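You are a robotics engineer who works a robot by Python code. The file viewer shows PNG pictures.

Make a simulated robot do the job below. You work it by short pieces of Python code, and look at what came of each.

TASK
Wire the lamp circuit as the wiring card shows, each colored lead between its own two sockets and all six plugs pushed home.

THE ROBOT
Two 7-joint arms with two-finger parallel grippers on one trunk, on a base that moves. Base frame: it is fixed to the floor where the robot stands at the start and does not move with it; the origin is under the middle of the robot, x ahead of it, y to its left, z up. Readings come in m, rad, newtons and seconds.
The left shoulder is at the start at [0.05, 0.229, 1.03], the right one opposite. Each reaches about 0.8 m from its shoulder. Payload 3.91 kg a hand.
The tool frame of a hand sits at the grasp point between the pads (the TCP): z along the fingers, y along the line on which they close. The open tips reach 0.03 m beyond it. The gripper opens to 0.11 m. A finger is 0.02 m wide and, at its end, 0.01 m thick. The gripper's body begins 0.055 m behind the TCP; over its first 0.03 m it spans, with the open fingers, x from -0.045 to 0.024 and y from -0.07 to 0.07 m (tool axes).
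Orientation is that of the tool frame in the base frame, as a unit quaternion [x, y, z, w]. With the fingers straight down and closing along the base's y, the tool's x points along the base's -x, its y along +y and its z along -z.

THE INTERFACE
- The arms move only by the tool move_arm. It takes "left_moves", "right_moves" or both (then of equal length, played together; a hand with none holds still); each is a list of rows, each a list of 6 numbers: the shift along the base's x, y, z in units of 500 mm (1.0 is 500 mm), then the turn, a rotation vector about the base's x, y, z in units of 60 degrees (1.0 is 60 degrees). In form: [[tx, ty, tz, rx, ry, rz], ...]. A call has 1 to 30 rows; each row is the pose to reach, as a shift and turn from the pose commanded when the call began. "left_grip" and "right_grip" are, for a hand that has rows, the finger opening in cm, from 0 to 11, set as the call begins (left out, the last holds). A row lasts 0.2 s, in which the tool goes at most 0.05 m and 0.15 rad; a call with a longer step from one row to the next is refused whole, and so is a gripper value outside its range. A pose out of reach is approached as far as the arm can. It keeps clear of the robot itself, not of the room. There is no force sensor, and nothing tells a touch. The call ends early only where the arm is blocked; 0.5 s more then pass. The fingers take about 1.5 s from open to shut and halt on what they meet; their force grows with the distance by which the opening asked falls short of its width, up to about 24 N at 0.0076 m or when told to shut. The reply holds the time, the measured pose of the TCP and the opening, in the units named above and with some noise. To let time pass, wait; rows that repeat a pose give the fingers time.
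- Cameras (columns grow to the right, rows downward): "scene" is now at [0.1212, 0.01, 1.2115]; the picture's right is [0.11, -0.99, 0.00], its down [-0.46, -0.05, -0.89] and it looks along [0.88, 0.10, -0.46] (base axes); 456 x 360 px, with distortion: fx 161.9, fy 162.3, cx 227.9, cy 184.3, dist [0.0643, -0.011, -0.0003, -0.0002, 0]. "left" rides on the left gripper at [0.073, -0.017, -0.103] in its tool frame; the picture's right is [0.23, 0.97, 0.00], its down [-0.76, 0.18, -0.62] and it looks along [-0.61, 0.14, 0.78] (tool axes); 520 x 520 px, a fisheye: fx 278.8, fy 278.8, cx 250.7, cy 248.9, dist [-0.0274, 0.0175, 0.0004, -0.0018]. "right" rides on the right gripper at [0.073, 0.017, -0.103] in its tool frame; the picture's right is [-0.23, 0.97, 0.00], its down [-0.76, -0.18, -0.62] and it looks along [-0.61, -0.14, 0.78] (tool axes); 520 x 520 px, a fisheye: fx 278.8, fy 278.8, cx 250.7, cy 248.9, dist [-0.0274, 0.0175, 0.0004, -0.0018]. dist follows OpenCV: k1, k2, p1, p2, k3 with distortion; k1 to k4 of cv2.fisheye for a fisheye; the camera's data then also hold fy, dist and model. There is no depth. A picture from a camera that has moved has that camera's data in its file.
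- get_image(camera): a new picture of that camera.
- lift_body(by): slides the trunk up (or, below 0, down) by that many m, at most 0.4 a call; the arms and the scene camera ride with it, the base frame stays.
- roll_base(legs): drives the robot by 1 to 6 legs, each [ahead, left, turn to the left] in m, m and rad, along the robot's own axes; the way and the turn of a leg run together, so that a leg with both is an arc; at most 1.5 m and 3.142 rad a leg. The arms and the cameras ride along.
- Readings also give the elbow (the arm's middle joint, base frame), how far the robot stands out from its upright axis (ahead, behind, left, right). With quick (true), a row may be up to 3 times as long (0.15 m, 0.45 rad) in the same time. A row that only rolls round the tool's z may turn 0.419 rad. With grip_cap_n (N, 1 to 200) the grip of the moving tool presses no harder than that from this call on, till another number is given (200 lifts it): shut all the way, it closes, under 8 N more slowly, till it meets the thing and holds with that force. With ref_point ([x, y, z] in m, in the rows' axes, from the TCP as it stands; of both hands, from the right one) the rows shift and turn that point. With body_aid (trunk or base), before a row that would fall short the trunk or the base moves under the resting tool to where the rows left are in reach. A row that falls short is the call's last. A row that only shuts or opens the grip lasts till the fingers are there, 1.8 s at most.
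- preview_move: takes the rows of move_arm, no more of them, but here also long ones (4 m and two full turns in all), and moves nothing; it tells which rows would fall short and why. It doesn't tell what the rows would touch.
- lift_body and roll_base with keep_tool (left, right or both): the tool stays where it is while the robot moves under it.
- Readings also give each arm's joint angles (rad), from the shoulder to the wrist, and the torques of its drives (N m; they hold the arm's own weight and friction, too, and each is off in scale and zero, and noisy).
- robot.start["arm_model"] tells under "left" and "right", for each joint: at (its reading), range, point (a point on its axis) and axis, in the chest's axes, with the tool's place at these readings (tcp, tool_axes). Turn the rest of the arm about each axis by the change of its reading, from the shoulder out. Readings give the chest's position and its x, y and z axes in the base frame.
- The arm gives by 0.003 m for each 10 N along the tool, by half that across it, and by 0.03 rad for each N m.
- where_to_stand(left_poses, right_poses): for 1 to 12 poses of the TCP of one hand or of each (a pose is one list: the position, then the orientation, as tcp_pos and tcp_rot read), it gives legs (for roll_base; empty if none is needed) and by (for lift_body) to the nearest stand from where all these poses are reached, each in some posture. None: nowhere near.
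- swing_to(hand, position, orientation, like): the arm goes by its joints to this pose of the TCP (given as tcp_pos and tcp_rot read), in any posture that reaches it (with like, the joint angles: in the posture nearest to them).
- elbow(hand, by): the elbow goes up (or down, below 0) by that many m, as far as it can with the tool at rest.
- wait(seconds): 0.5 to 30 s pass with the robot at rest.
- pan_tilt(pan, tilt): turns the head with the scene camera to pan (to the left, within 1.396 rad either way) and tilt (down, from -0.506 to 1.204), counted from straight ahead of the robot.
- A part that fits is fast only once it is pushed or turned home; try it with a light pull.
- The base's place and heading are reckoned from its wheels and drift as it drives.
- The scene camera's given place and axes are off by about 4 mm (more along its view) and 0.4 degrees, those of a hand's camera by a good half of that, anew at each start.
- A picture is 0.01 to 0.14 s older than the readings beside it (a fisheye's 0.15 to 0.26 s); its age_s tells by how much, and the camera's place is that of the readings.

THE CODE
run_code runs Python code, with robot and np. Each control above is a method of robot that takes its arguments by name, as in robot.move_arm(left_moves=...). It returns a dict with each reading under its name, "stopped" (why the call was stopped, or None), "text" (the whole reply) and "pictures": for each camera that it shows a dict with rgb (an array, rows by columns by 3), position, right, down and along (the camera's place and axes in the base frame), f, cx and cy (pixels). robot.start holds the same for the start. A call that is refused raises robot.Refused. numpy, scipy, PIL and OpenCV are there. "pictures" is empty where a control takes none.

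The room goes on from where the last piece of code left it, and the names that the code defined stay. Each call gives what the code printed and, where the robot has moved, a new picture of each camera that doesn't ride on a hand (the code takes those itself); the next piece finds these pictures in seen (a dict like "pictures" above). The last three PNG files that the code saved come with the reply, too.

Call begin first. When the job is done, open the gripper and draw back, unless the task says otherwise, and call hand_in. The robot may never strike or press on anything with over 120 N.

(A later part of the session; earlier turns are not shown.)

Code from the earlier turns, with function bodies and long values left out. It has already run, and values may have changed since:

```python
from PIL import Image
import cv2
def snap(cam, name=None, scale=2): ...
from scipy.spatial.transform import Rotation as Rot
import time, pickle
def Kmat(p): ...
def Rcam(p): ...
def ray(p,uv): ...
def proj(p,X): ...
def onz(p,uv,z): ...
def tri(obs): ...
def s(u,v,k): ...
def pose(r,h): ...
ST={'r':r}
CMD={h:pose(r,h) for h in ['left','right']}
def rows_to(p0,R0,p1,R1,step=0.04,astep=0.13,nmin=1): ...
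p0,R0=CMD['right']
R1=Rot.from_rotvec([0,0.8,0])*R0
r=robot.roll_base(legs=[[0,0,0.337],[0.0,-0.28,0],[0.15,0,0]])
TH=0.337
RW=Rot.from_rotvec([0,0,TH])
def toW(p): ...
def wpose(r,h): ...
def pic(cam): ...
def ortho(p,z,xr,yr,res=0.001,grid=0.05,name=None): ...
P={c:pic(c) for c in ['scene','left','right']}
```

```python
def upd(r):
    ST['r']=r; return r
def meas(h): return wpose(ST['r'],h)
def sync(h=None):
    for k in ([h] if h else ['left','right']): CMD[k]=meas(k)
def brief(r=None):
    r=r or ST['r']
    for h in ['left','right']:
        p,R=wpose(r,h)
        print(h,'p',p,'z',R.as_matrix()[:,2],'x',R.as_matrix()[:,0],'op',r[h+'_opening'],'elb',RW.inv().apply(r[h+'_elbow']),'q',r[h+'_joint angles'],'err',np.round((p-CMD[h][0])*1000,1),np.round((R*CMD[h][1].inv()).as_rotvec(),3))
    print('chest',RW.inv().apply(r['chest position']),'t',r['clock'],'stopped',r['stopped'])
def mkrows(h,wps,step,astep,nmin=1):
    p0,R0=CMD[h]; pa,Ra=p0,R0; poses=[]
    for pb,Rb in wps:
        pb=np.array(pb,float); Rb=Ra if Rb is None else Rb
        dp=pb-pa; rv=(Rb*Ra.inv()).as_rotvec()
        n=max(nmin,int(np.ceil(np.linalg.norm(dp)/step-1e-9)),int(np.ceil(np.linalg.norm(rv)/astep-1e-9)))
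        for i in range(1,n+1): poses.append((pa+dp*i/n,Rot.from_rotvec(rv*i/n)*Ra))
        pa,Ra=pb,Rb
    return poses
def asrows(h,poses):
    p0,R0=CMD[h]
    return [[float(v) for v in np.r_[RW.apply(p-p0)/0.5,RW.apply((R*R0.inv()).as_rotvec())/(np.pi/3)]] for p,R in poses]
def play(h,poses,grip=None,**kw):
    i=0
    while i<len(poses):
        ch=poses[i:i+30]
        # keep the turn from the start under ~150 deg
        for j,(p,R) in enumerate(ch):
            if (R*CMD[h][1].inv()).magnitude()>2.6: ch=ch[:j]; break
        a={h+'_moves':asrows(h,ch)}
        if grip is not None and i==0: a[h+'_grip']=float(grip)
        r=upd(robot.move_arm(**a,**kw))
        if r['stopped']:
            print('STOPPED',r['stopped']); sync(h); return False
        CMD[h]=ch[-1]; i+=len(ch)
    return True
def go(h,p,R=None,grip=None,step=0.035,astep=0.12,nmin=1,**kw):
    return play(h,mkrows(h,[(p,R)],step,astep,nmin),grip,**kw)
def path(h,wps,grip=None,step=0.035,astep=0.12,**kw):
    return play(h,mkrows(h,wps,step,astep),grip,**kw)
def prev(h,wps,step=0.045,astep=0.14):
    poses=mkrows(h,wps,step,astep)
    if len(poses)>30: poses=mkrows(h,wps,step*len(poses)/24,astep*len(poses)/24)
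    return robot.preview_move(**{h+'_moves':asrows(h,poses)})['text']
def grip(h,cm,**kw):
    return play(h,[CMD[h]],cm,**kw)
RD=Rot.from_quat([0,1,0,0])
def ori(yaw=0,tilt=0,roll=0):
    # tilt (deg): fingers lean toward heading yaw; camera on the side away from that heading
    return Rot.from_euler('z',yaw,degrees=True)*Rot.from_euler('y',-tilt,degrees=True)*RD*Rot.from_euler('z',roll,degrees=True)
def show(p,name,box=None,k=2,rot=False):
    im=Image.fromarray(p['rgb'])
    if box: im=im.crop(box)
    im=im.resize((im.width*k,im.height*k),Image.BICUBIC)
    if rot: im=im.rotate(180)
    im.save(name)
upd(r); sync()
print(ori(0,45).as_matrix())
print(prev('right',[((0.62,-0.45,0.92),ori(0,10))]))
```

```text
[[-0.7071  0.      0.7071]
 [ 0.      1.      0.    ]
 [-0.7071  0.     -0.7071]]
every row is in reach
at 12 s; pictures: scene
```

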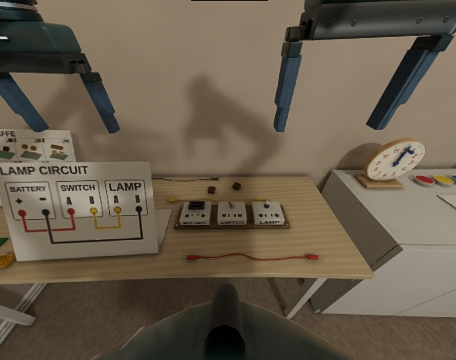

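```python
go('right',(0.66,-0.40,0.90),ori(0,10)); brief()
A1=pic('right'); show(A1,'a.png',rot=True)
go('right',(0.54,-0.54,0.83),ori(0,10)); brief()
A2=pic('right'); show(A2,'b.png',rot=True)
```

```text
left p [ 0.5506 -0.0195  1.2013] z [ 0.  0. -1.] x [-1.     -0.0025 -0.    ] op 0.11 elb [0.3649 0.1712 1.2508] q [2.208, 0.883, -1.564, 1.655, -1.093, 2.018, -2.258] err [0.  0.  0.3] [0. 0. 0.]
right p [ 0.6585 -0.4011  0.9008] z [ 0.1772 -0.0039 -0.9842] x [-0.9842 -0.0002 -0.1772] op 0.11 elb [ 0.4726 -0.6556  1.1399] q [1.644, 0.545, -1.791, 1.653, -1.688, 1.311, -2.011] err [-1.5 -1.1  0.8] [-0.004 -0.004 -0.   ]
chest [ 0.1474 -0.2824  1.1268] t 14.7 stopped None
left p [ 0.5507 -0.0193  1.2012] z [-0.0003 -0.002  -1.    ] x [-1.     -0.0025  0.0003] op 0.11 elb [0.3651 0.1737 1.2551] q [2.203, 0.888, -1.566, 1.662, -1.094, 2.011, -2.257] err [0.1 0.2 0.2] [-0.002  0.     0.   ]
right p [ 0.5374 -0.5418  0.8295] z [ 0.1795 -0.0019 -0.9838] x [-0.9837 -0.0044 -0.1795] op 0.11 elb [ 0.3527 -0.7782  1.1163] q [1.548, 1.11, -1.955, 2.143, -1.981, 1.161, -2.005] err [-2.6 -1.8 -0.5] [-0.003 -0.006  0.004]
chest [ 0.1478 -0.2816  1.1308] t 16.4 stopped None
at 16 s; pictures: scene, a.png, b.png
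```

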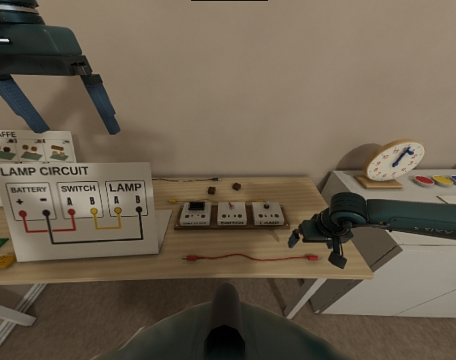

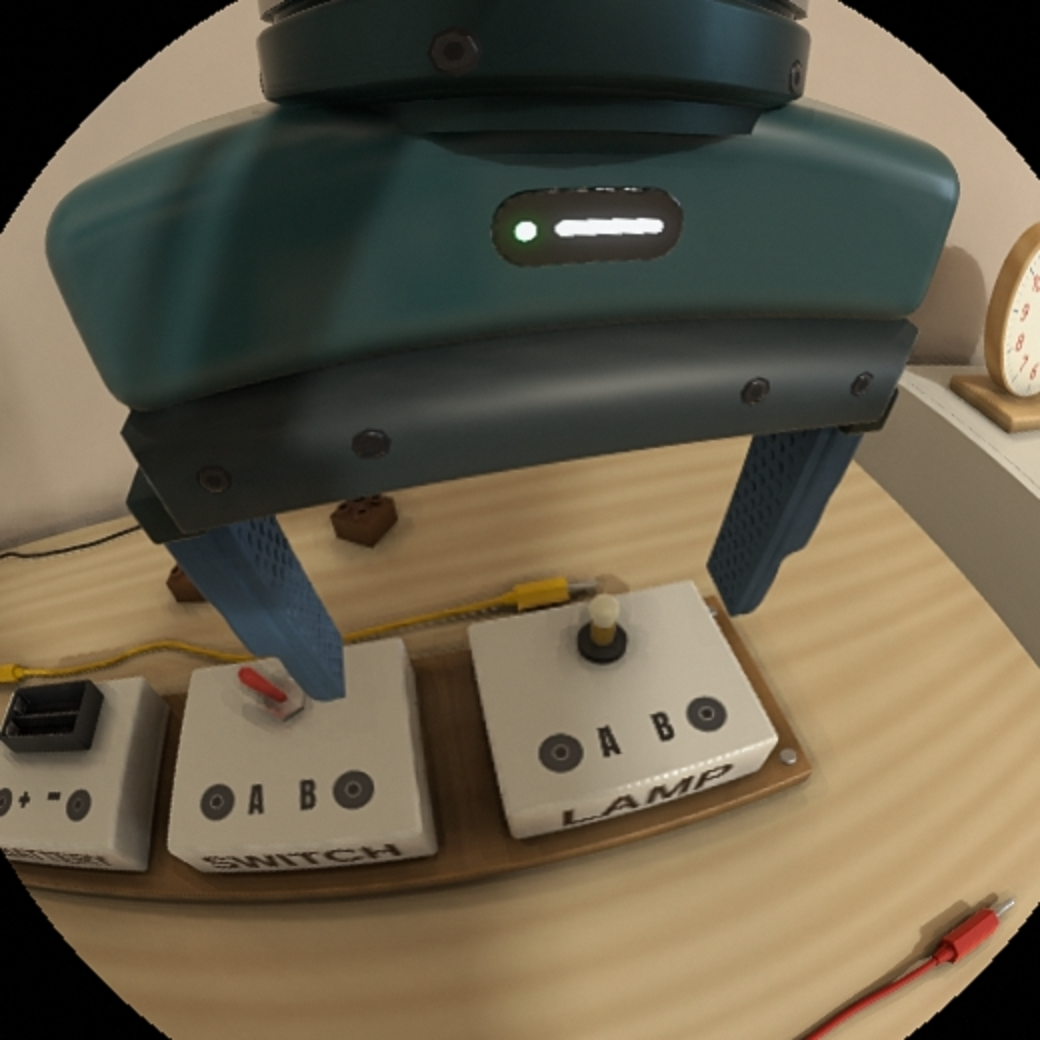

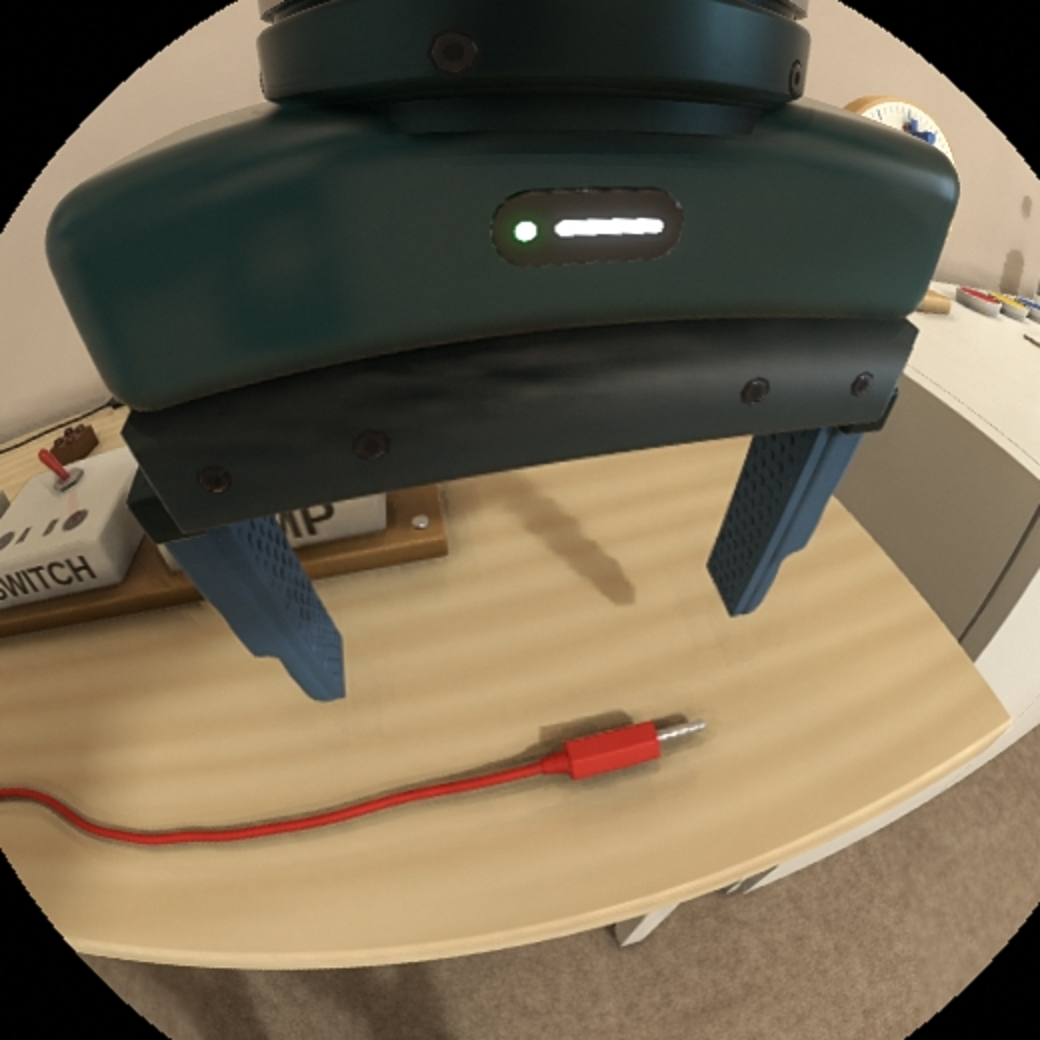

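```python
def virt(p,target,up=(0,0,1),span=0.08,size=640,marks=None):
    # rectified pinhole view from the camera's place toward target; span = width in m at the target
    o=np.array(p['position']); a=np.array(target,float)-o; dist=np.linalg.norm(a); a/=dist
    rt=np.cross(a,np.array(up,float)); rt/=np.linalg.norm(rt); dn=np.cross(a,rt)
    f=size*dist/span
    u,v=np.meshgrid(np.arange(size),np.arange(size))
    c=(size-1)/2
    D=a+((u.ravel()-c)/f)[:,None]*rt+((v.ravel()-c)/f)[:,None]*dn
    uv=proj(p,o+D).reshape(size,size,2).astype(np.float32)
    im=cv2.remap(np.ascontiguousarray(p['rgb']),uv[...,0],uv[...,1],cv2.INTER_CUBIC)
    q=dict(rgb=im,position=o,right=rt,down=dn,along=a,f=f,fy=f,cx=c,cy=c,dist=np.zeros(5),model='radial')
    return q
def draw(q,pts=(),lines=(),col=(0,255,0),im=None):
    im=q['rgb'].copy() if im is None else im
    for X in pts:
        u,v=proj(q,X); cv2.drawMarker(im,(int(round(u)),int(round(v))),col,cv2.MARKER_CROSS,9,1)
    for a,b in lines:
        u=proj(q,a);v=proj(q,b); cv2.line(im,tuple(np.round(u*16).astype(int)),tuple(np.round(v*16).astype(int)),col,1,cv2.LINE_AA,4)
    return im
def save(ims,name):
    Image.fromarray(np.hstack(ims) if isinstance(ims,list) else ims).save(name)
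V1=virt(A2,(0.523,-0.56,0.766),up=(1,0,0),span=0.07); V2=virt(A1,(0.659,-0.407,0.80),up=(1,0,0),span=0.04)
save([V1['rgb'],V2['rgb']],'a.png')
ortho(A2,0.767,(0.50,0.55),(-0.60,-0.51),0.0001,0.01,'b.png');
ortho(A1,0.801,(0.62,0.80),(-0.52,-0.22),0.00025,0.02,'c.png');
```

```text
at 16 s; pictures: a.png, b.png, c.png
```

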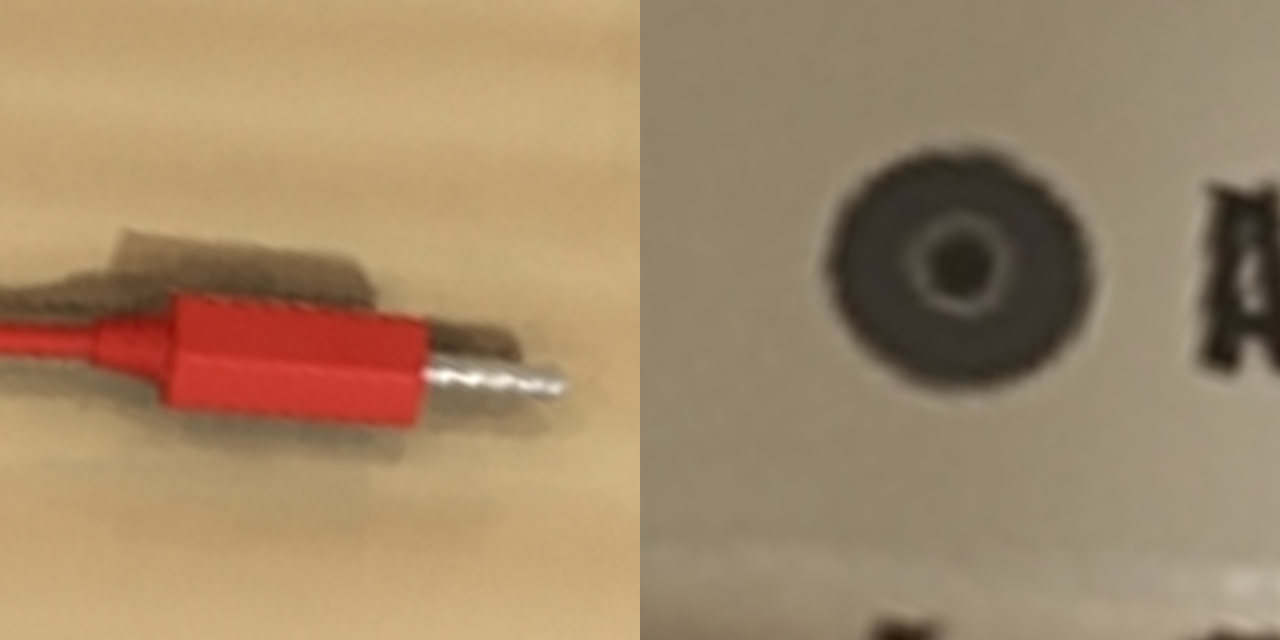

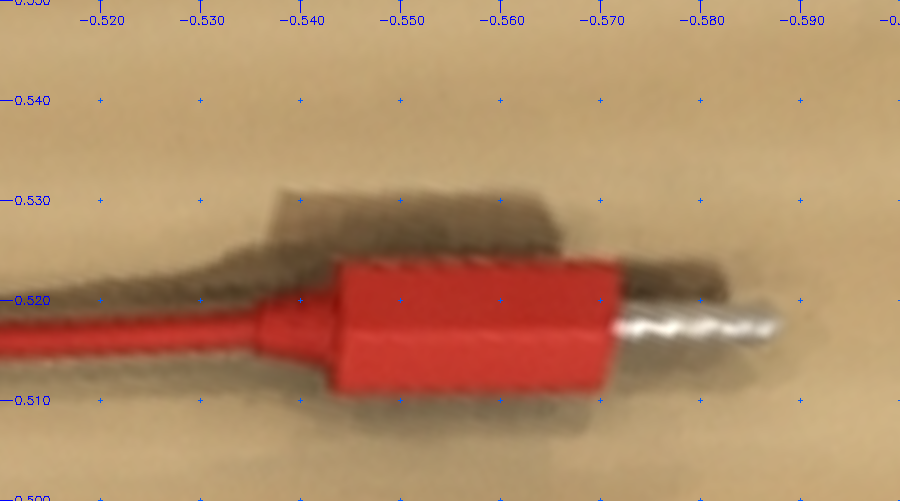

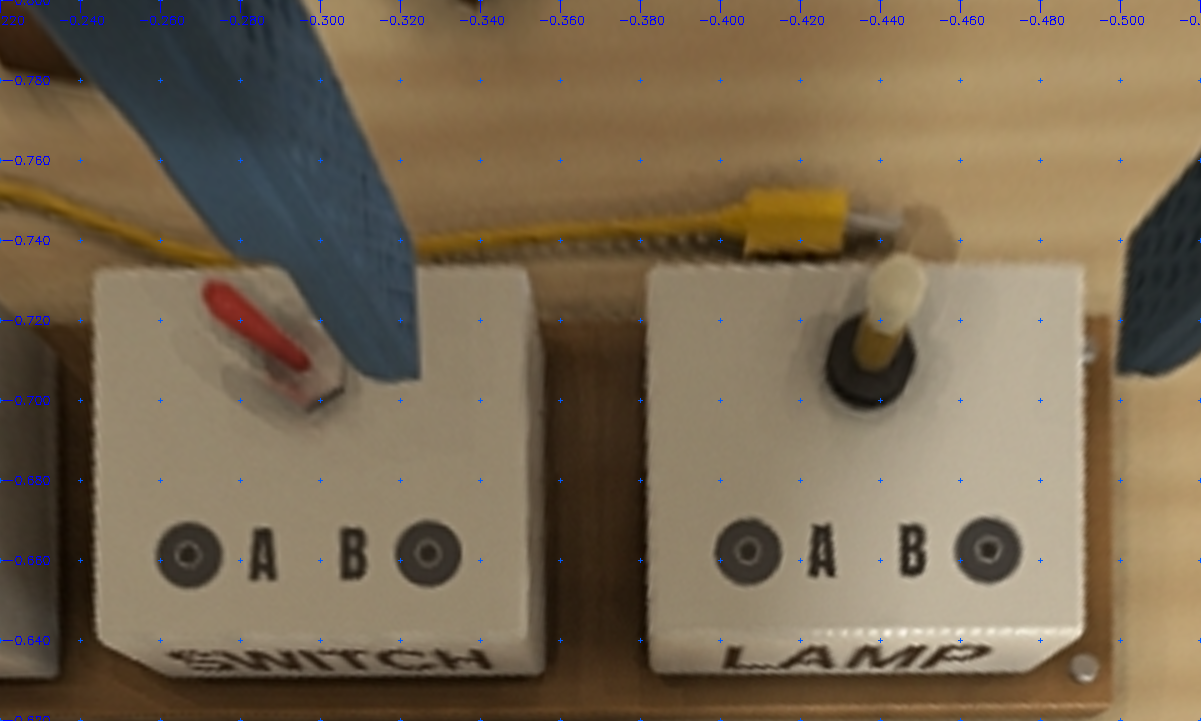

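```python
r=robot.get_image(camera='right'); print(r['text']); print(r['taken'])
ps=[]
for i in range(5):
    upd(robot.wait(seconds=0.5)); p,R=meas('right'); q=robot.get_image(camera='right')['pictures']['right']
    print(ST['r']['right_tcp_pos'],ST['r']['right_tcp_rot'],q['position'],q['along'],(p-CMD['right'][0])*1000)
```

```text
taken

[0.6865, -0.3334, 0.8296] [-0.168, 0.982, 0.013, 0.088] [ 0.5953 -0.3458  0.9181] [ 0.7405  0.109  -0.6633] [-2.3562 -1.6428 -0.4   ]
[0.6866, -0.3334, 0.8297] [-0.168, 0.982, 0.013, 0.088] [ 0.5954 -0.3457  0.9181] [ 0.7406  0.1091 -0.6632] [-2.2618 -1.6759 -0.3   ]
[0.6865, -0.3333, 0.8297] [-0.168, 0.982, 0.013, 0.088] [ 0.5954 -0.3457  0.9181] [ 0.7405  0.1093 -0.6632] [-2.3231 -1.5484 -0.3   ]
[0.6865, -0.3333, 0.8297] [-0.168, 0.982, 0.013, 0.088] [ 0.5954 -0.3457  0.9181] [ 0.7405  0.1092 -0.6633] [-2.3231 -1.5484 -0.3   ]
[0.6865, -0.3334, 0.8296] [-0.168, 0.982, 0.013, 0.088] [ 0.5954 -0.3457  0.9181] [ 0.7405  0.1092 -0.6633] [-2.3562 -1.6428 -0.4   ]
at 19 s; pictures: scene
```

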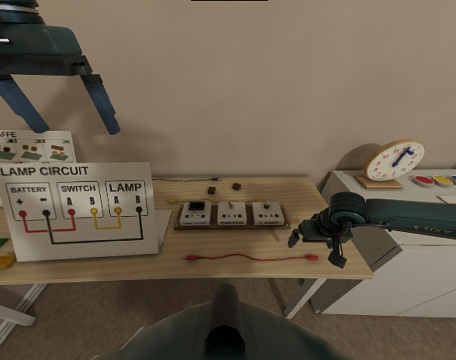

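```python
def pic(cam,settle=True):
    if settle: upd(robot.wait(seconds=0.5))
    r=robot.get_image(camera=cam); q=toW(r['pictures'][cam]); q['cam']=cam
    if cam!='scene': q['tcp']=meas(cam)
    return q
SN=['bat+','bat-','swA','swB','lA','lB']
SOCK={n:np.array([0.6615,y,0.801]) for n,y in zip(SN,[-0.127,-0.187,-0.267,-0.327,-0.407,-0.467])}
def find_sock(p,X,dbg=False):
    X=np.array(X,float); res=0.0002; h=0.016
    im=ortho(p,X[2],(X[0]-h,X[0]+h),(X[1]-h,X[1]+h),res,None)
    g=im.astype(float).mean(2); n=g.shape[0]
    yy,xx=np.mgrid[:g.shape[0],:g.shape[1]]
    # coarse: best disc template
    R=0.0082/res
    ty,tx=np.mgrid[-52:53,-52:53]; T=(np.hypot(ty,tx)>R).astype(np.float32)
    m=cv2.matchTemplate(g.astype(np.float32),T,cv2.TM_CCOEFF_NORMED); _,sc,_,loc=cv2.minMaxLoc(m)
    c=np.array(loc,float)+52
    from scipy.ndimage import map_coordinates
    for it in range(3):
        ang=np.linspace(0,2*np.pi,72,endpoint=False); rr=np.arange(R-13,R+11,0.5); pts=[]
        for a in ang:
            v=map_coordinates(g,[c[1]+rr*np.sin(a),c[0]+rr*np.cos(a)],order=1,mode='nearest')
            lo,hi=v[:8].mean(),v[-8:].mean()
            if hi-lo<25: continue
            k=np.argmax(v>(lo+hi)/2)
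            if k==0: continue
            e=rr[k-1]+0.5*((lo+hi)/2-v[k-1])/(v[k]-v[k-1]); pts.append((a,e))
        if len(pts)<40: return None
        a,e=np.array(pts).T
        A=np.c_[np.ones(len(a)),np.cos(a),np.sin(a),np.cos(2*a),np.sin(2*a)]; w=np.ones(len(a))
        for _ in range(5):
            co=np.linalg.lstsq(A*w[:,None],e*w,rcond=None)[0]; rs=e-A@co; w=1/np.sqrt(1+(rs/0.8)**2)
        c=c+co[1:3]
    Y=np.array([X[0]+h-c[1]*res,X[1]+h-c[0]*res,X[2]])
    return dict(X=Y,uv=proj(p,Y),score=sc,rad=co[0]*res,rms=np.std(rs)*res,n=len(a))
CAL={'left':[],'right':[]}
go('right',(0.56,-0.50,0.92),ori(0,15))
views=[((0.70,-0.43,0.90),ori(0,0)),((0.66,-0.42,0.88),ori(0,40)),((0.64,-0.47,0.89),ori(45,35)),((0.68,-0.34,0.92),ori(75,20)),((0.66,-0.26,0.89),ori(20,45)),((0.68,-0.22,0.90),ori(0,15)),((0.66,-0.30,0.91),ori(-35,30)),((0.62,-0.34,0.98),ori(0,20))]
ims=[]
for pp,RR in views:
    t=prev('right',[(pp,RR)])
    if 'every row' not in t: print(pp,t); continue
    go('right',pp,RR); q=pic('right'); CAL['right'].append(q); ims.append(q['rgb'][::-1,::-1])
    print(pp,[(n,np.round(f['X'][:2]*1000,1).tolist(),round(f['score'],2)) for n in SN for f in [find_sock(q,SOCK[n])] if f and f['score']>0.7])
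brief()
while len(ims)<8: ims.append(ims[0]*0)
save(np.vstack([np.hstack(ims[:4]),np.hstack(ims[4:8])]),'a.png')
```

```text
(0.7, -0.43, 0.9) [('bat-', [659.3, -188.5], 0.96), ('swA', [659.7, -267.7], 0.96), ('swB', [660.1, -327.3], 0.96), ('lA', [660.6, -406.9], 0.96), ('lB', [660.9, -466.6], 0.96)]
(0.66, -0.42, 0.88) [('swA', [663.3, -265.3], 0.95), ('swB', [663.6, -325.7], 0.96), ('lA', [664.0, -406.2], 0.96), ('lB', [664.3, -466.6], 0.95)]
(0.64, -0.47, 0.89) [('bat+', [659.7, -127.5], 0.88), ('lA', [661.4, -404.8], 0.95), ('lB', [661.8, -464.5], 0.95)]
(0.68, -0.34, 0.92) right hand would fall short: row 2, 3, 4, 5 (row 2: joint 7 at its end (1 is at the shoulder); short by 0.029 m and 0.122 rad; another posture of the arm reaches the last pose; with body_aid the robot looks for a place from which the rows are in reach)
(0.66, -0.26, 0.89) [('bat+', [660.1, -126.8], 0.96), ('bat-', [660.5, -186.2], 0.96), ('swA', [661.1, -265.7], 0.96), ('swB', [661.6, -325.5], 0.96)]
(0.68, -0.22, 0.9) [('bat+', [658.8, -127.8], 0.97), ('bat-', [659.2, -187.1], 0.97), ('swA', [659.5, -266.3], 0.96), ('swB', [659.8, -325.7], 0.96), ('lA', [660.2, -405.1], 0.96), ('lB', [660.5, -464.8], 0.95)]
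(0.66, -0.3, 0.91) [('swA', [660.2, -267.7], 0.97), ('swB', [660.5, -327.6], 0.96), ('lA', [660.9, -407.3], 0.95), ('lB', [661.2, -467.2], 0.94)]
(0.62, -0.34, 0.98) [('bat+', [658.7, -128.0], 0.96), ('bat-', [659.0, -187.5], 0.96), ('swA', [659.4, -266.9], 0.96), ('swB', [659.7, -326.7], 0.96), ('lA', [660.0, -406.3], 0.95), ('lB', [660.3, -466.1], 0.95)]
left p [ 0.5507 -0.0194  1.2012] z [ 0.  0. -1.] x [-1.     -0.0025 -0.    ] op 0.11 elb [0.3667 0.1758 1.2526] q [2.211, 0.883, -1.567, 1.655, -1.091, 2.016, -2.258] err [0.  0.1 0.2] [0. 0. 0.]
right p [ 0.6204 -0.3395  0.9779] z [ 0.348   0.0027 -0.9375] x [-0.9375  0.0005 -0.348 ] op 0.11 elb [ 0.4788 -0.633   1.174 ] q [1.744, 0.463, -1.676, 1.866, -1.784, 1.44, -1.712] err [ 0.4  0.5 -2.1] [ 0.003 -0.006  0.   ]
chest [ 0.1481 -0.282   1.1257] t 35.1 stopped None
at 35 s; pictures: scene
```

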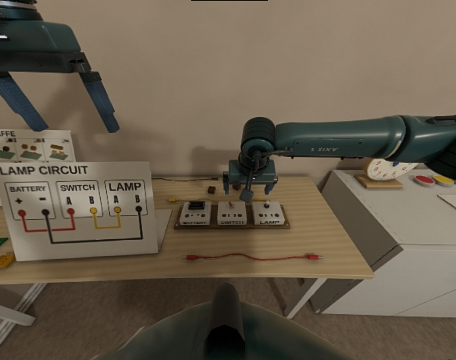

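```python
from scipy.optimize import least_squares
HE={'left':np.zeros(6),'right':np.zeros(6)}
def corr(p,he=None):
    if p['cam']=='scene': return p
    he=HE[p['cam']] if he is None else he
    q=dict(p); R=Rcam(p); q['position']=p['position']+R@he[:3]; R2=R@Rot.from_rotvec(he[3:6]).as_matrix()
    q['right'],q['down'],q['along']=R2.T; return q
def calib(hands):
    obs=[]
    for h in hands:
        for i,q in enumerate(CAL[h]):
            if 'det' not in q:
                q['det']={}
                for n in SN:
                    f=find_sock(q,SOCK[n])
                    if f and f['score']>0.93: q['det'][n]=f['uv']
            for n,uv in q['det'].items(): obs.append((h,i,q,n,uv))
    offs=dict(zip(SN,[0.17,0.11,0.03,-0.03,-0.11,-0.17]))
    def S(x,n): return x[:3]+offs[n]*np.array([-np.sin(x[3]),np.cos(x[3]),0])
    def res(x):
        out=[]
        for h,i,q,n,uv in obs:
            k=4+6*hands.index(h); out+=list(proj(corr(q,x[k:k+6]),S(x,n))-uv)
        for j in range(len(hands)): out+=list(x[4+6*j:7+6*j]/0.003*0.3)+list(x[7+6*j:10+6*j]/0.006*0.3)
        return np.array(out)
    x0=np.r_[0.66,-0.297,0.801,0,np.zeros(6*len(hands))]
    sol=least_squares(res,x0,x_scale=0.001); x=sol.x
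    rr=res(x)[:2*len(obs)].reshape(-1,2)
    print('board',x[:4],'rms',rr.std())
    for j,h in enumerate(hands):
        HE[h]=x[4+6*j:10+6*j]; print(h,HE[h])
        for i in range(len(CAL[h])):
            e=np.array([rr[k] for k,o in enumerate(obs) if o[0]==h and o[1]==i])
            if len(e): print('  view',i,len(e),e.mean(0).round(2),e.std(0).round(2))
    for n in SN: SOCK[n]=S(x,n)
CAL['right'].append(A1)
calib(['right'])
AM=robot.start['arm_model']
def fk(h,q):
    m=AM[h]; R=np.eye(3); t=np.zeros(3); pts=[]
    for i in range(7):
        a=np.array(m['axis'][i]); a=a/np.linalg.norm(a); c=np.array(m['point'][i])
        pts.append(R@c+t)
        Ri=Rot.from_rotvec(a*(q[i]-m['at'][i])).as_matrix()
        t=R@(c-Ri@c)+t; R=R@Ri
    return R@np.array(m['tcp'])+t,R@np.array(m['tool_axes']).T,np.array(pts)
def chest():
    r=ST['r']; return RW.inv().apply(r['chest position']),RW.inv().as_matrix()@np.array(r['chest axes']).T
for h in ['left','right']:
    p,R,pts=fk(h,ST['r'][h+'_joint angles']); c,Rc=chest(); print(c+Rc@p,meas(h)[0],c+Rc@pts[3])
def ik(h,p,R,c=None,n=25,q0=None,seed=0):
    cc,Rc=chest(); c=cc if c is None else np.array(c)
    pt=Rc.T@(np.array(p)-c); Rt=Rc.T@R.as_matrix(); lo,hi=np.array(AM[h]['range']).T
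    rng=np.random.default_rng(seed); out=[]
    def f(q):
        pp,RR,_=fk(h,q)
        m=np.minimum(q-lo,hi-q)
        return np.r_[(pp-pt)*30,Rot.from_matrix(RR@Rt.T).as_rotvec()*8,0.15*np.maximum(0,0.5-m)]
    for i in range(n):
        qq=np.clip(q0,lo+1e-3,hi-1e-3) if (q0 is not None and i==0) else rng.uniform(lo,hi)
        sol=least_squares(f,qq,bounds=(lo,hi),max_nfev=60)
        if np.linalg.norm(sol.fun[:6])<0.03:
            q=sol.x; pts=fk(h,q)[2]
            out.append((np.minimum(q-lo,hi-q).min(),q,c+Rc@pts[3]))
    return out
def showik(h,p,R,**k):
    o=ik(h,p,R,**k); o.sort(key=lambda a:-a[0]); seen_=[]
    print(h,p,len(o))
    for m,q,e in o:
        if any(np.abs(q-u).max()<0.7 for u in seen_): continue
        seen_.append(q); print('   m %.2f'%m,q.round(2),'elb',e.round(2))
t0=time.time()
for h in ['left','right']:
    showik(h,(0.518,-0.537,0.787),ori(-90,45),n=12)
    showik(h,(0.518,-0.185,0.787),ori(90,45),n=12)
    showik(h,(0.64,-0.267,0.84),ori(0,45),n=12)
print(time.time()-t0)
```

```text
board [ 0.6588 -0.2969  0.8026  0.0117] rms 0.5567891746516209
right [-0.0013 -0.0003 -0.0037 -0.007   0.0063 -0.0027]
  view 0 5 [0.14 0.55] [0.26 0.07]
  view 1 4 [-0.56 -0.51] [0.23 0.07]
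  view 2 2 [-0.89  0.11] [0.1  0.07]
  view 3 4 [0.65 0.69] [0.64 0.17]
  view 4 6 [0.17 0.1 ] [0.43 0.14]
  view 5 4 [0.27 0.05] [0.06 0.43]
  view 6 6 [-0.03  0.29] [0.13 0.05]
  view 7 5 [-0.2  -1.19] [0.22 0.14]
[ 0.5507 -0.0204  1.2001] [ 0.5507 -0.0194  1.2012] [0.3673 0.1742 1.2526]
[ 0.6202 -0.3395  0.9766] [ 0.6204 -0.3395  0.9779] [ 0.4811 -0.6311  1.1729]
left (0.518, -0.537, 0.787) 4
   m 0.27 [ 1.   -0.13 -1.57  1.26  1.18 -0.7  -0.24] elb [ 0.45 -0.11  0.96]
   m 0.20 [ 0.67 -0.2  -1.14  1.26 -2.27  1.    2.66] elb [ 0.39 -0.13  0.9 ]
left (0.518, -0.185, 0.787) 3
   m 0.29 [ 1.53 -0.03 -2.21  1.55 -1.59  1.72  0.03] elb [ 0.51 -0.08  1.1 ]
left (0.64, -0.267, 0.84) 5
   m 0.50 [ 1.57  0.22 -2.07  1.83  0.6  -1.28  1.96] elb [ 0.5  -0.    1.11]
   m 0.46 [ 0.46  0.09 -0.85  1.83 -0.18 -1.55  0.84] elb [ 0.35 -0.04  0.85]
   m 0.36 [ 1.63  0.19 -2.14  1.83 -2.5   1.24 -1.12] elb [ 0.51 -0.01  1.13]
right (0.518, -0.537, 0.787) 5
   m 0.29 [ 1.54  0.48 -2.24  1.87 -1.89  1.72 -0.06] elb [ 0.48 -0.64  1.1 ]
   m 0.12 [ 0.05 -0.26 -0.16  1.87  2.04  1.89 -1.8 ] elb [ 0.23 -0.43  0.83]
   m 0.00 [ 1.35  0.57 -2.    1.87  1.09 -1.9   3.  ] elb [ 0.46 -0.66  1.06]
right (0.518, -0.185, 0.787) 7
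   m 0.51 [ 0.35  0.11 -0.77  1.74  0.85 -1.31 -0.71] elb [ 0.32 -0.53  0.84]
   m 0.50 [ 1.41  0.28 -2.07  1.74  1.33 -0.29 -0.03] elb [ 0.5  -0.58  1.07]
   m 0.50 [ 0.43  0.18 -0.88  1.74 -2.22  1.22  2.5 ] elb [ 0.34 -0.55  0.85]
   m 0.25 [ 1.61  0.14 -2.32  1.74 -2.25  0.06 -2.52] elb [ 0.51 -0.54  1.12]
right (0.64, -0.267, 0.84) 5
   m 0.50 [ 1.57  0.13 -2.07  1.76  0.65 -1.29  1.98] elb [ 0.51 -0.53  1.12]
   m 0.43 [ 0.58  0.08 -0.99  1.76 -0.13 -1.58  0.99] elb [ 0.38 -0.52  0.87]
   m 0.40 [ 1.62  0.1  -2.12  1.76 -2.46  1.25 -1.11] elb [ 0.51 -0.52  1.13]
   m 0.15 [ 0.3  -0.18 -0.67  1.76  2.71  1.46 -2.54] elb [ 0.3  -0.44  0.84]
7.506582498550415
at 35 s; pictures: none, as the robot has not moved
```

```python
go('right',(0.50,-0.58,0.98),ori(0,20))
go('left',(0.52,-0.22,1.15),ori(0,15))
views=[((0.60,-0.24,0.98),ori(0,20)),((0.66,-0.25,0.90),ori(0,15)),((0.64,-0.24,0.89),ori(-10,45)),((0.62,-0.26,0.89),ori(-45,40)),((0.66,-0.33,0.90),ori(-30,30)),((0.65,-0.27,0.91),ori(25,25)),((0.56,-0.22,0.92),ori(-20,35))]
ims=[]
for pp,RR in views:
    t=prev('left',[(pp,RR)])
    if 'every row' not in t: print(pp,t); continue
    go('left',pp,RR); q=pic('left'); CAL['left'].append(q); ims.append(q['rgb'][::-1,::-1])
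brief()
calib(['right','left'])
show(q,'a.png',rot=True)
```

```text
left p [ 0.5596 -0.2216  0.9211] z [ 0.5408 -0.198  -0.8175] x [-0.7674  0.2817 -0.5759] op 0.11 elb [0.4621 0.0601 1.2524] q [2.046, 0.421, -2.258, 2.262, -2.274, 0.927, -1.354] err [-0.4 -1.6  1.1] [-0.001 -0.003 -0.002]
right p [ 0.4995 -0.5794  0.9797] z [ 0.3404  0.004  -0.9403] x [-0.9403  0.0011 -0.3404] op 0.11 elb [ 0.252  -0.8195  1.1378] q [1.772, 1.463, -1.658, 2.44, -1.761, 1.429, -2.147] err [-0.5  0.6 -0.3] [0.004 0.002 0.   ]
chest [ 0.147  -0.282   1.1297] t 53.2 stopped None
board [ 0.6589 -0.2958  0.8027  0.0106] rms 0.5600932447721177
right [-0.0003 -0.0001 -0.0037 -0.0059  0.0057 -0.0021]
  view 0 5 [0.2  0.41] [0.25 0.1 ]
  view 1 4 [-0.53 -0.68] [0.18 0.07]
  view 2 2 [-1.    0.69] [0.   0.12]
  view 3 4 [0.63 1.03] [0.36 0.14]
  view 4 6 [0.25 0.19] [0.45 0.11]
  view 5 4 [-0.08 -0.38] [0.05 0.2 ]
  view 6 6 [0.03 0.35] [0.1  0.03]
  view 7 5 [-0.12 -1.27] [0.2  0.17]
left [-0.0008  0.0008  0.0042  0.0036  0.0044 -0.005 ]
  view 0 6 [-0.21 -0.08] [0.09 0.17]
  view 1 6 [0.32 0.82] [0.41 0.29]
  view 2 5 [ 0.66 -0.22] [0.06 0.04]
  view 3 3 [-0.61  0.07] [0.46 0.26]
  view 4 5 [-0.31  0.27] [0.4  0.11]
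  view 5 5 [-0.13 -0.77] [0.43 0.33]
  view 6 4 [ 0.01 -0.3 ] [0.25 0.11]
at 53 s; pictures: scene, a.png
```

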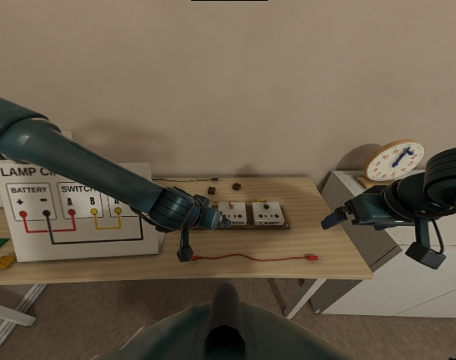

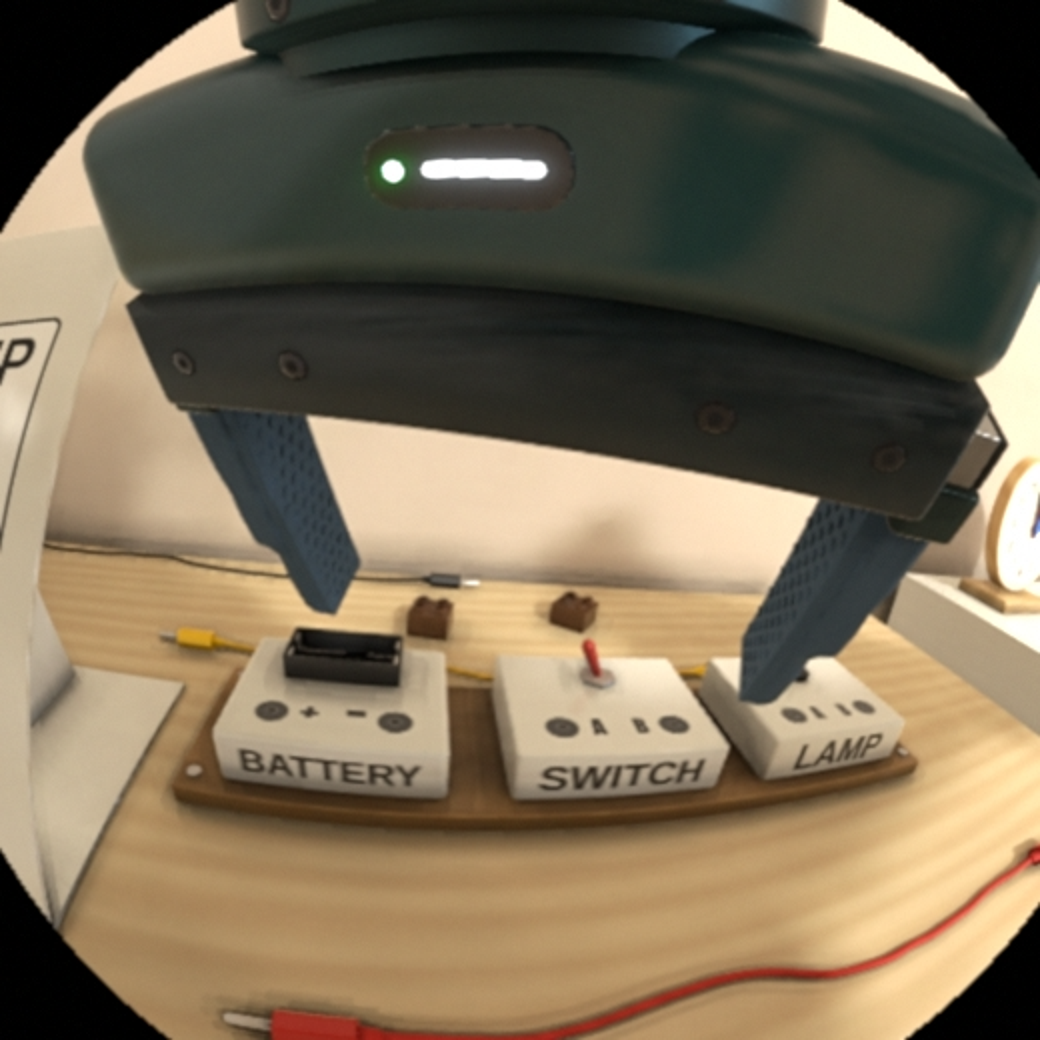

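```python
print(prev('left',[((0.48,-0.16,0.96),ori(-30,35))]))
go('left',(0.48,-0.16,0.96),ori(-30,35))
wp=[((0.53,-0.54,0.90),ori(-45,30)),((0.518,-0.537,0.85),ori(-90,45))]
t=prev('right',wp+[((0.518,-0.537,0.79),ori(-90,45))]); print(t)
if 'every' in t:
    path('right',wp,grip=3.5); brief()
    B1=corr(pic('right')); show(B1,'a.png',rot=True)
    B2=corr(pic('left',False)); show(B2,'b.png',rot=True)
```

```text
left hand would fall short: row 3 (row 3: joint 4 at its end (1 is at the shoulder); short by 0.036 m and 0.052 rad; the last pose is in reach with the trunk moved by 0.1 m; with body_aid the robot looks for a place from which the rows are in reach)
every row is in reach
left p [ 0.5066 -0.1789  0.9484] z [ 0.5121 -0.2626 -0.8178] x [-0.7288  0.371  -0.5755] op 0.11 elb [0.4167 0.1393 1.2394] q [2.073, 0.712, -2.217, 2.51, -2.283, 0.977, -1.569] err [ 26.6 -18.9 -11.6] [-0.002 -0.001  0.052]
right p [ 0.517  -0.5355  0.8503] z [-0.0041 -0.7105 -0.7037] x [ 0.0012  0.7037 -0.7105] op 0.0348 elb [ 0.4699 -0.6631  1.1228] q [1.576, 0.571, -2.087, 1.974, -1.866, 1.885, -0.105] err [-1.   1.5  0.3] [-0.005  0.002 -0.004]
chest [ 0.1479 -0.2828  1.1346] t 57.4 stopped None
at 58 s; pictures: scene, a.png, b.png
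```

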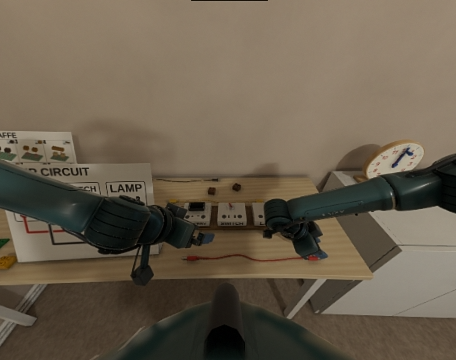

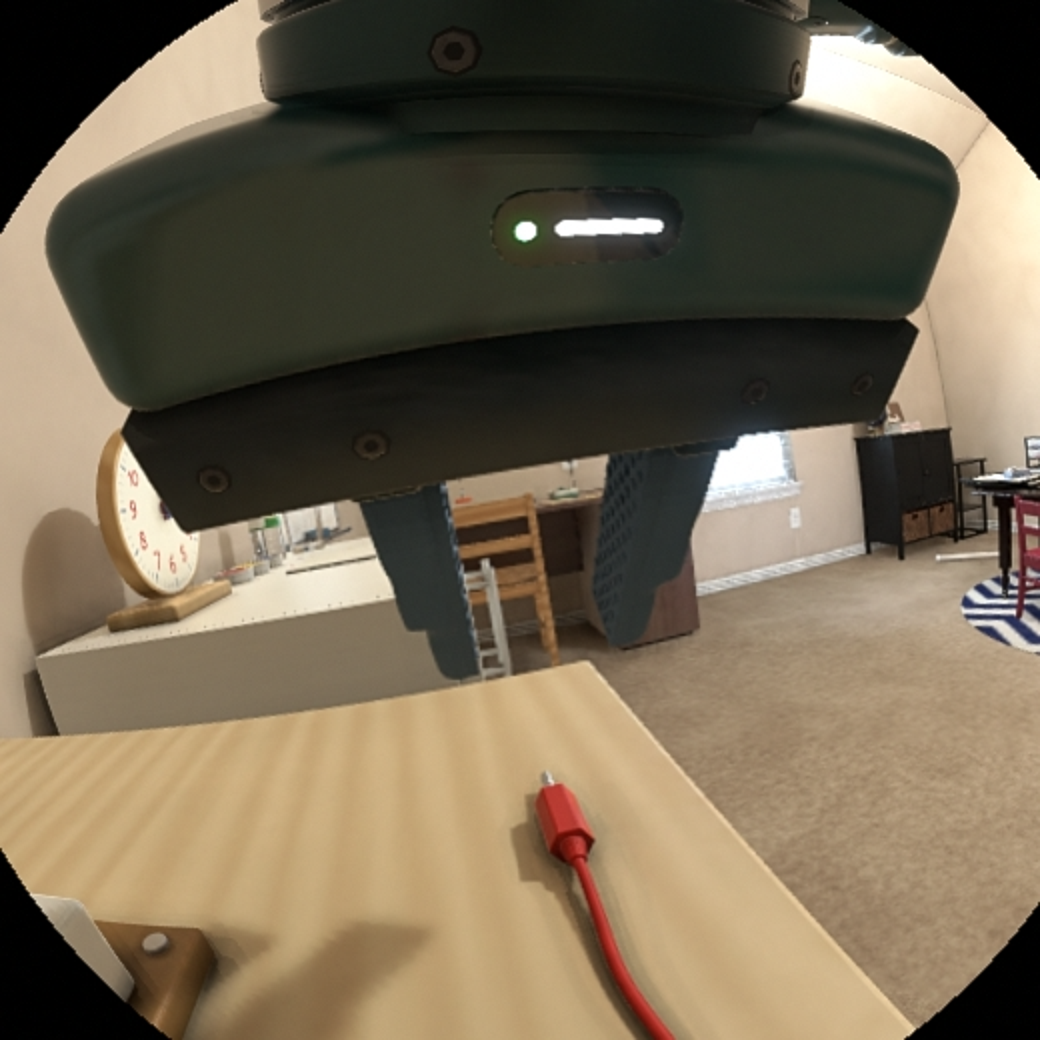

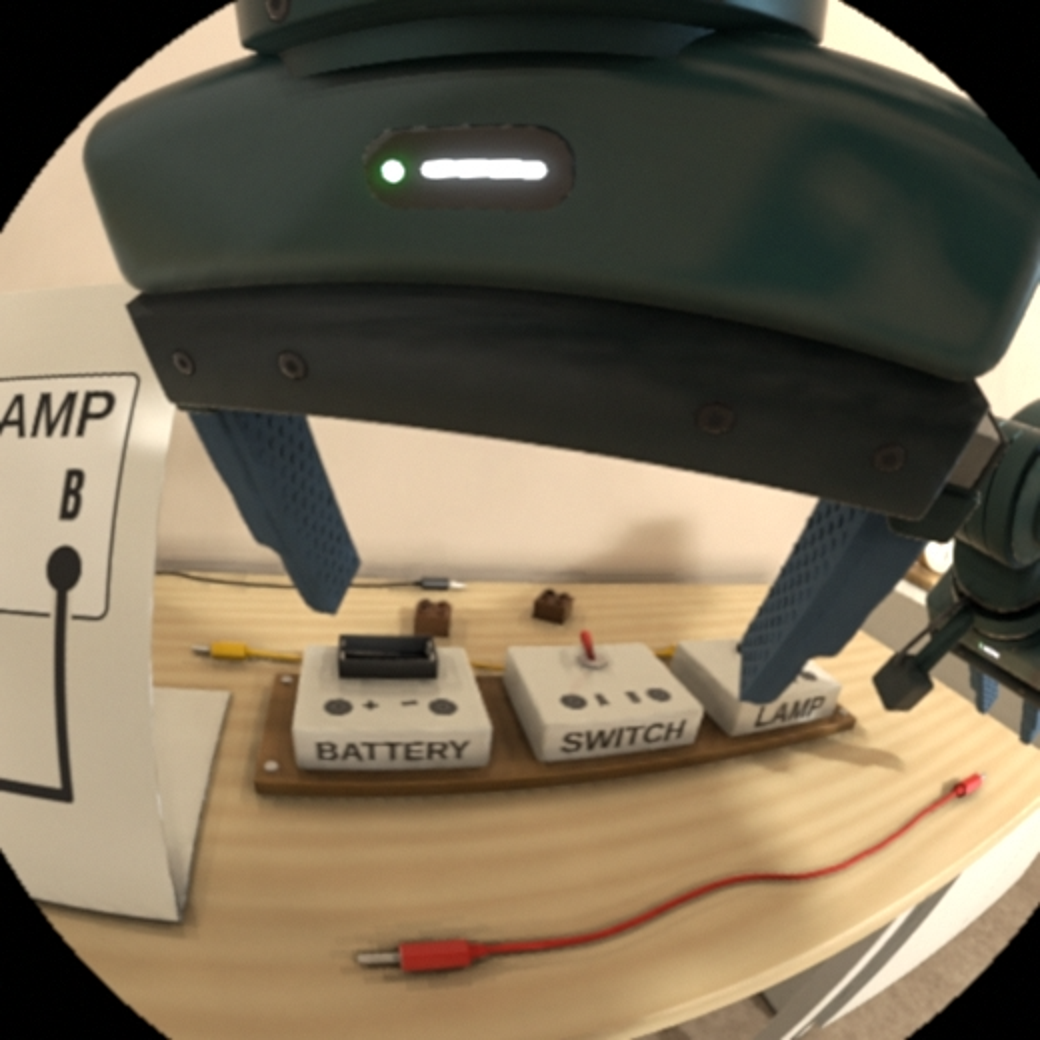

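```python
def play(h,poses,grip=None,tol=0.007,**kw):
    i=0
    while i<len(poses):
        ch=poses[i:i+30]
        for j,(p,R) in enumerate(ch):
            if (R*CMD[h][1].inv()).magnitude()>2.6: ch=ch[:j]; break
        a={h+'_moves':asrows(h,ch)}
        if grip is not None and i==0: a[h+'_grip']=float(grip)
        r=upd(robot.move_arm(**a,**kw))
        p,R=meas(h)
        if r['stopped'] or np.linalg.norm(p-ch[-1][0])>tol or (R*ch[-1][1].inv()).magnitude()>0.05:
            print('SHORT/STOPPED',h,r['stopped'],p-ch[-1][0],[l for l in r['text'].split('\n') if ':' not in l[:32] or 'short' in l]); sync(h); return False
        CMD[h]=ch[-1]; i+=len(ch)
    return True
sync('left')
go('right',(0.518,-0.542,0.83),ori(-90,30)); brief()
B3=corr(pic('right'))
A2c=corr(A2)
T=np.array([0.517,-0.557,0.766])
Vs=[virt(A2c,T,up=(1,0,0),span=0.07,size=450),virt(B1,T,span=0.07,size=450),virt(B3,T,span=0.07,size=450)]
def plug_lines(F,a,up=(0,0,1),r=0.0066,roll=0):
    # F: centre of the body's front face, a: toward the pin's tip
    a=np.array(a,float); a/=np.linalg.norm(a); u=np.array(up,float); u=u-a*(u@a); u/=np.linalg.norm(u); v=np.cross(a,u)
    c=[r*(np.cos(k*np.pi/3+roll)*v+np.sin(k*np.pi/3+roll)*u) for k in range(6)]
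    L=[]
    for k in range(6):
        L+=[(F+c[k],F+c[(k+1)%6]),(F+c[k]-a*0.028,F+c[(k+1)%6]-a*0.028),(F+c[k],F+c[k]-a*0.028)]
    L.append((F,F+a*0.016))
    return L
F=np.array([0.517,-0.571,0.766])
save(np.vstack([np.hstack([v['rgb'] for v in Vs]),np.hstack([draw(v,lines=plug_lines(F,(0,-1,0))) for v in Vs])]),'a.png')
show(B3,'b.png',rot=True)
```

```text
left p [ 0.5061 -0.1788  0.9477] z [ 0.5091 -0.264  -0.8192] x [-0.7296  0.3726 -0.5735] op 0.11 elb [0.4217 0.1376 1.2396] q [2.07, 0.712, -2.22, 2.51, -2.288, 0.977, -1.567] err [0.  0.1 0. ] [0. 0. 0.]
right p [ 0.5172 -0.5402  0.8317] z [ 0.0033 -0.5036 -0.8639] x [ 0.0052  0.8639 -0.5036] op 0.0348 elb [ 0.4386 -0.7097  1.1185] q [1.56, 0.744, -2.04, 2.04, -1.92, 1.669, -0.199] err [-0.8  1.8  1.7] [-0.004 -0.005 -0.003]
chest [ 0.1481 -0.2827  1.1347] t 58.9 stopped None
at 59 s; pictures: scene, a.png, b.png
```

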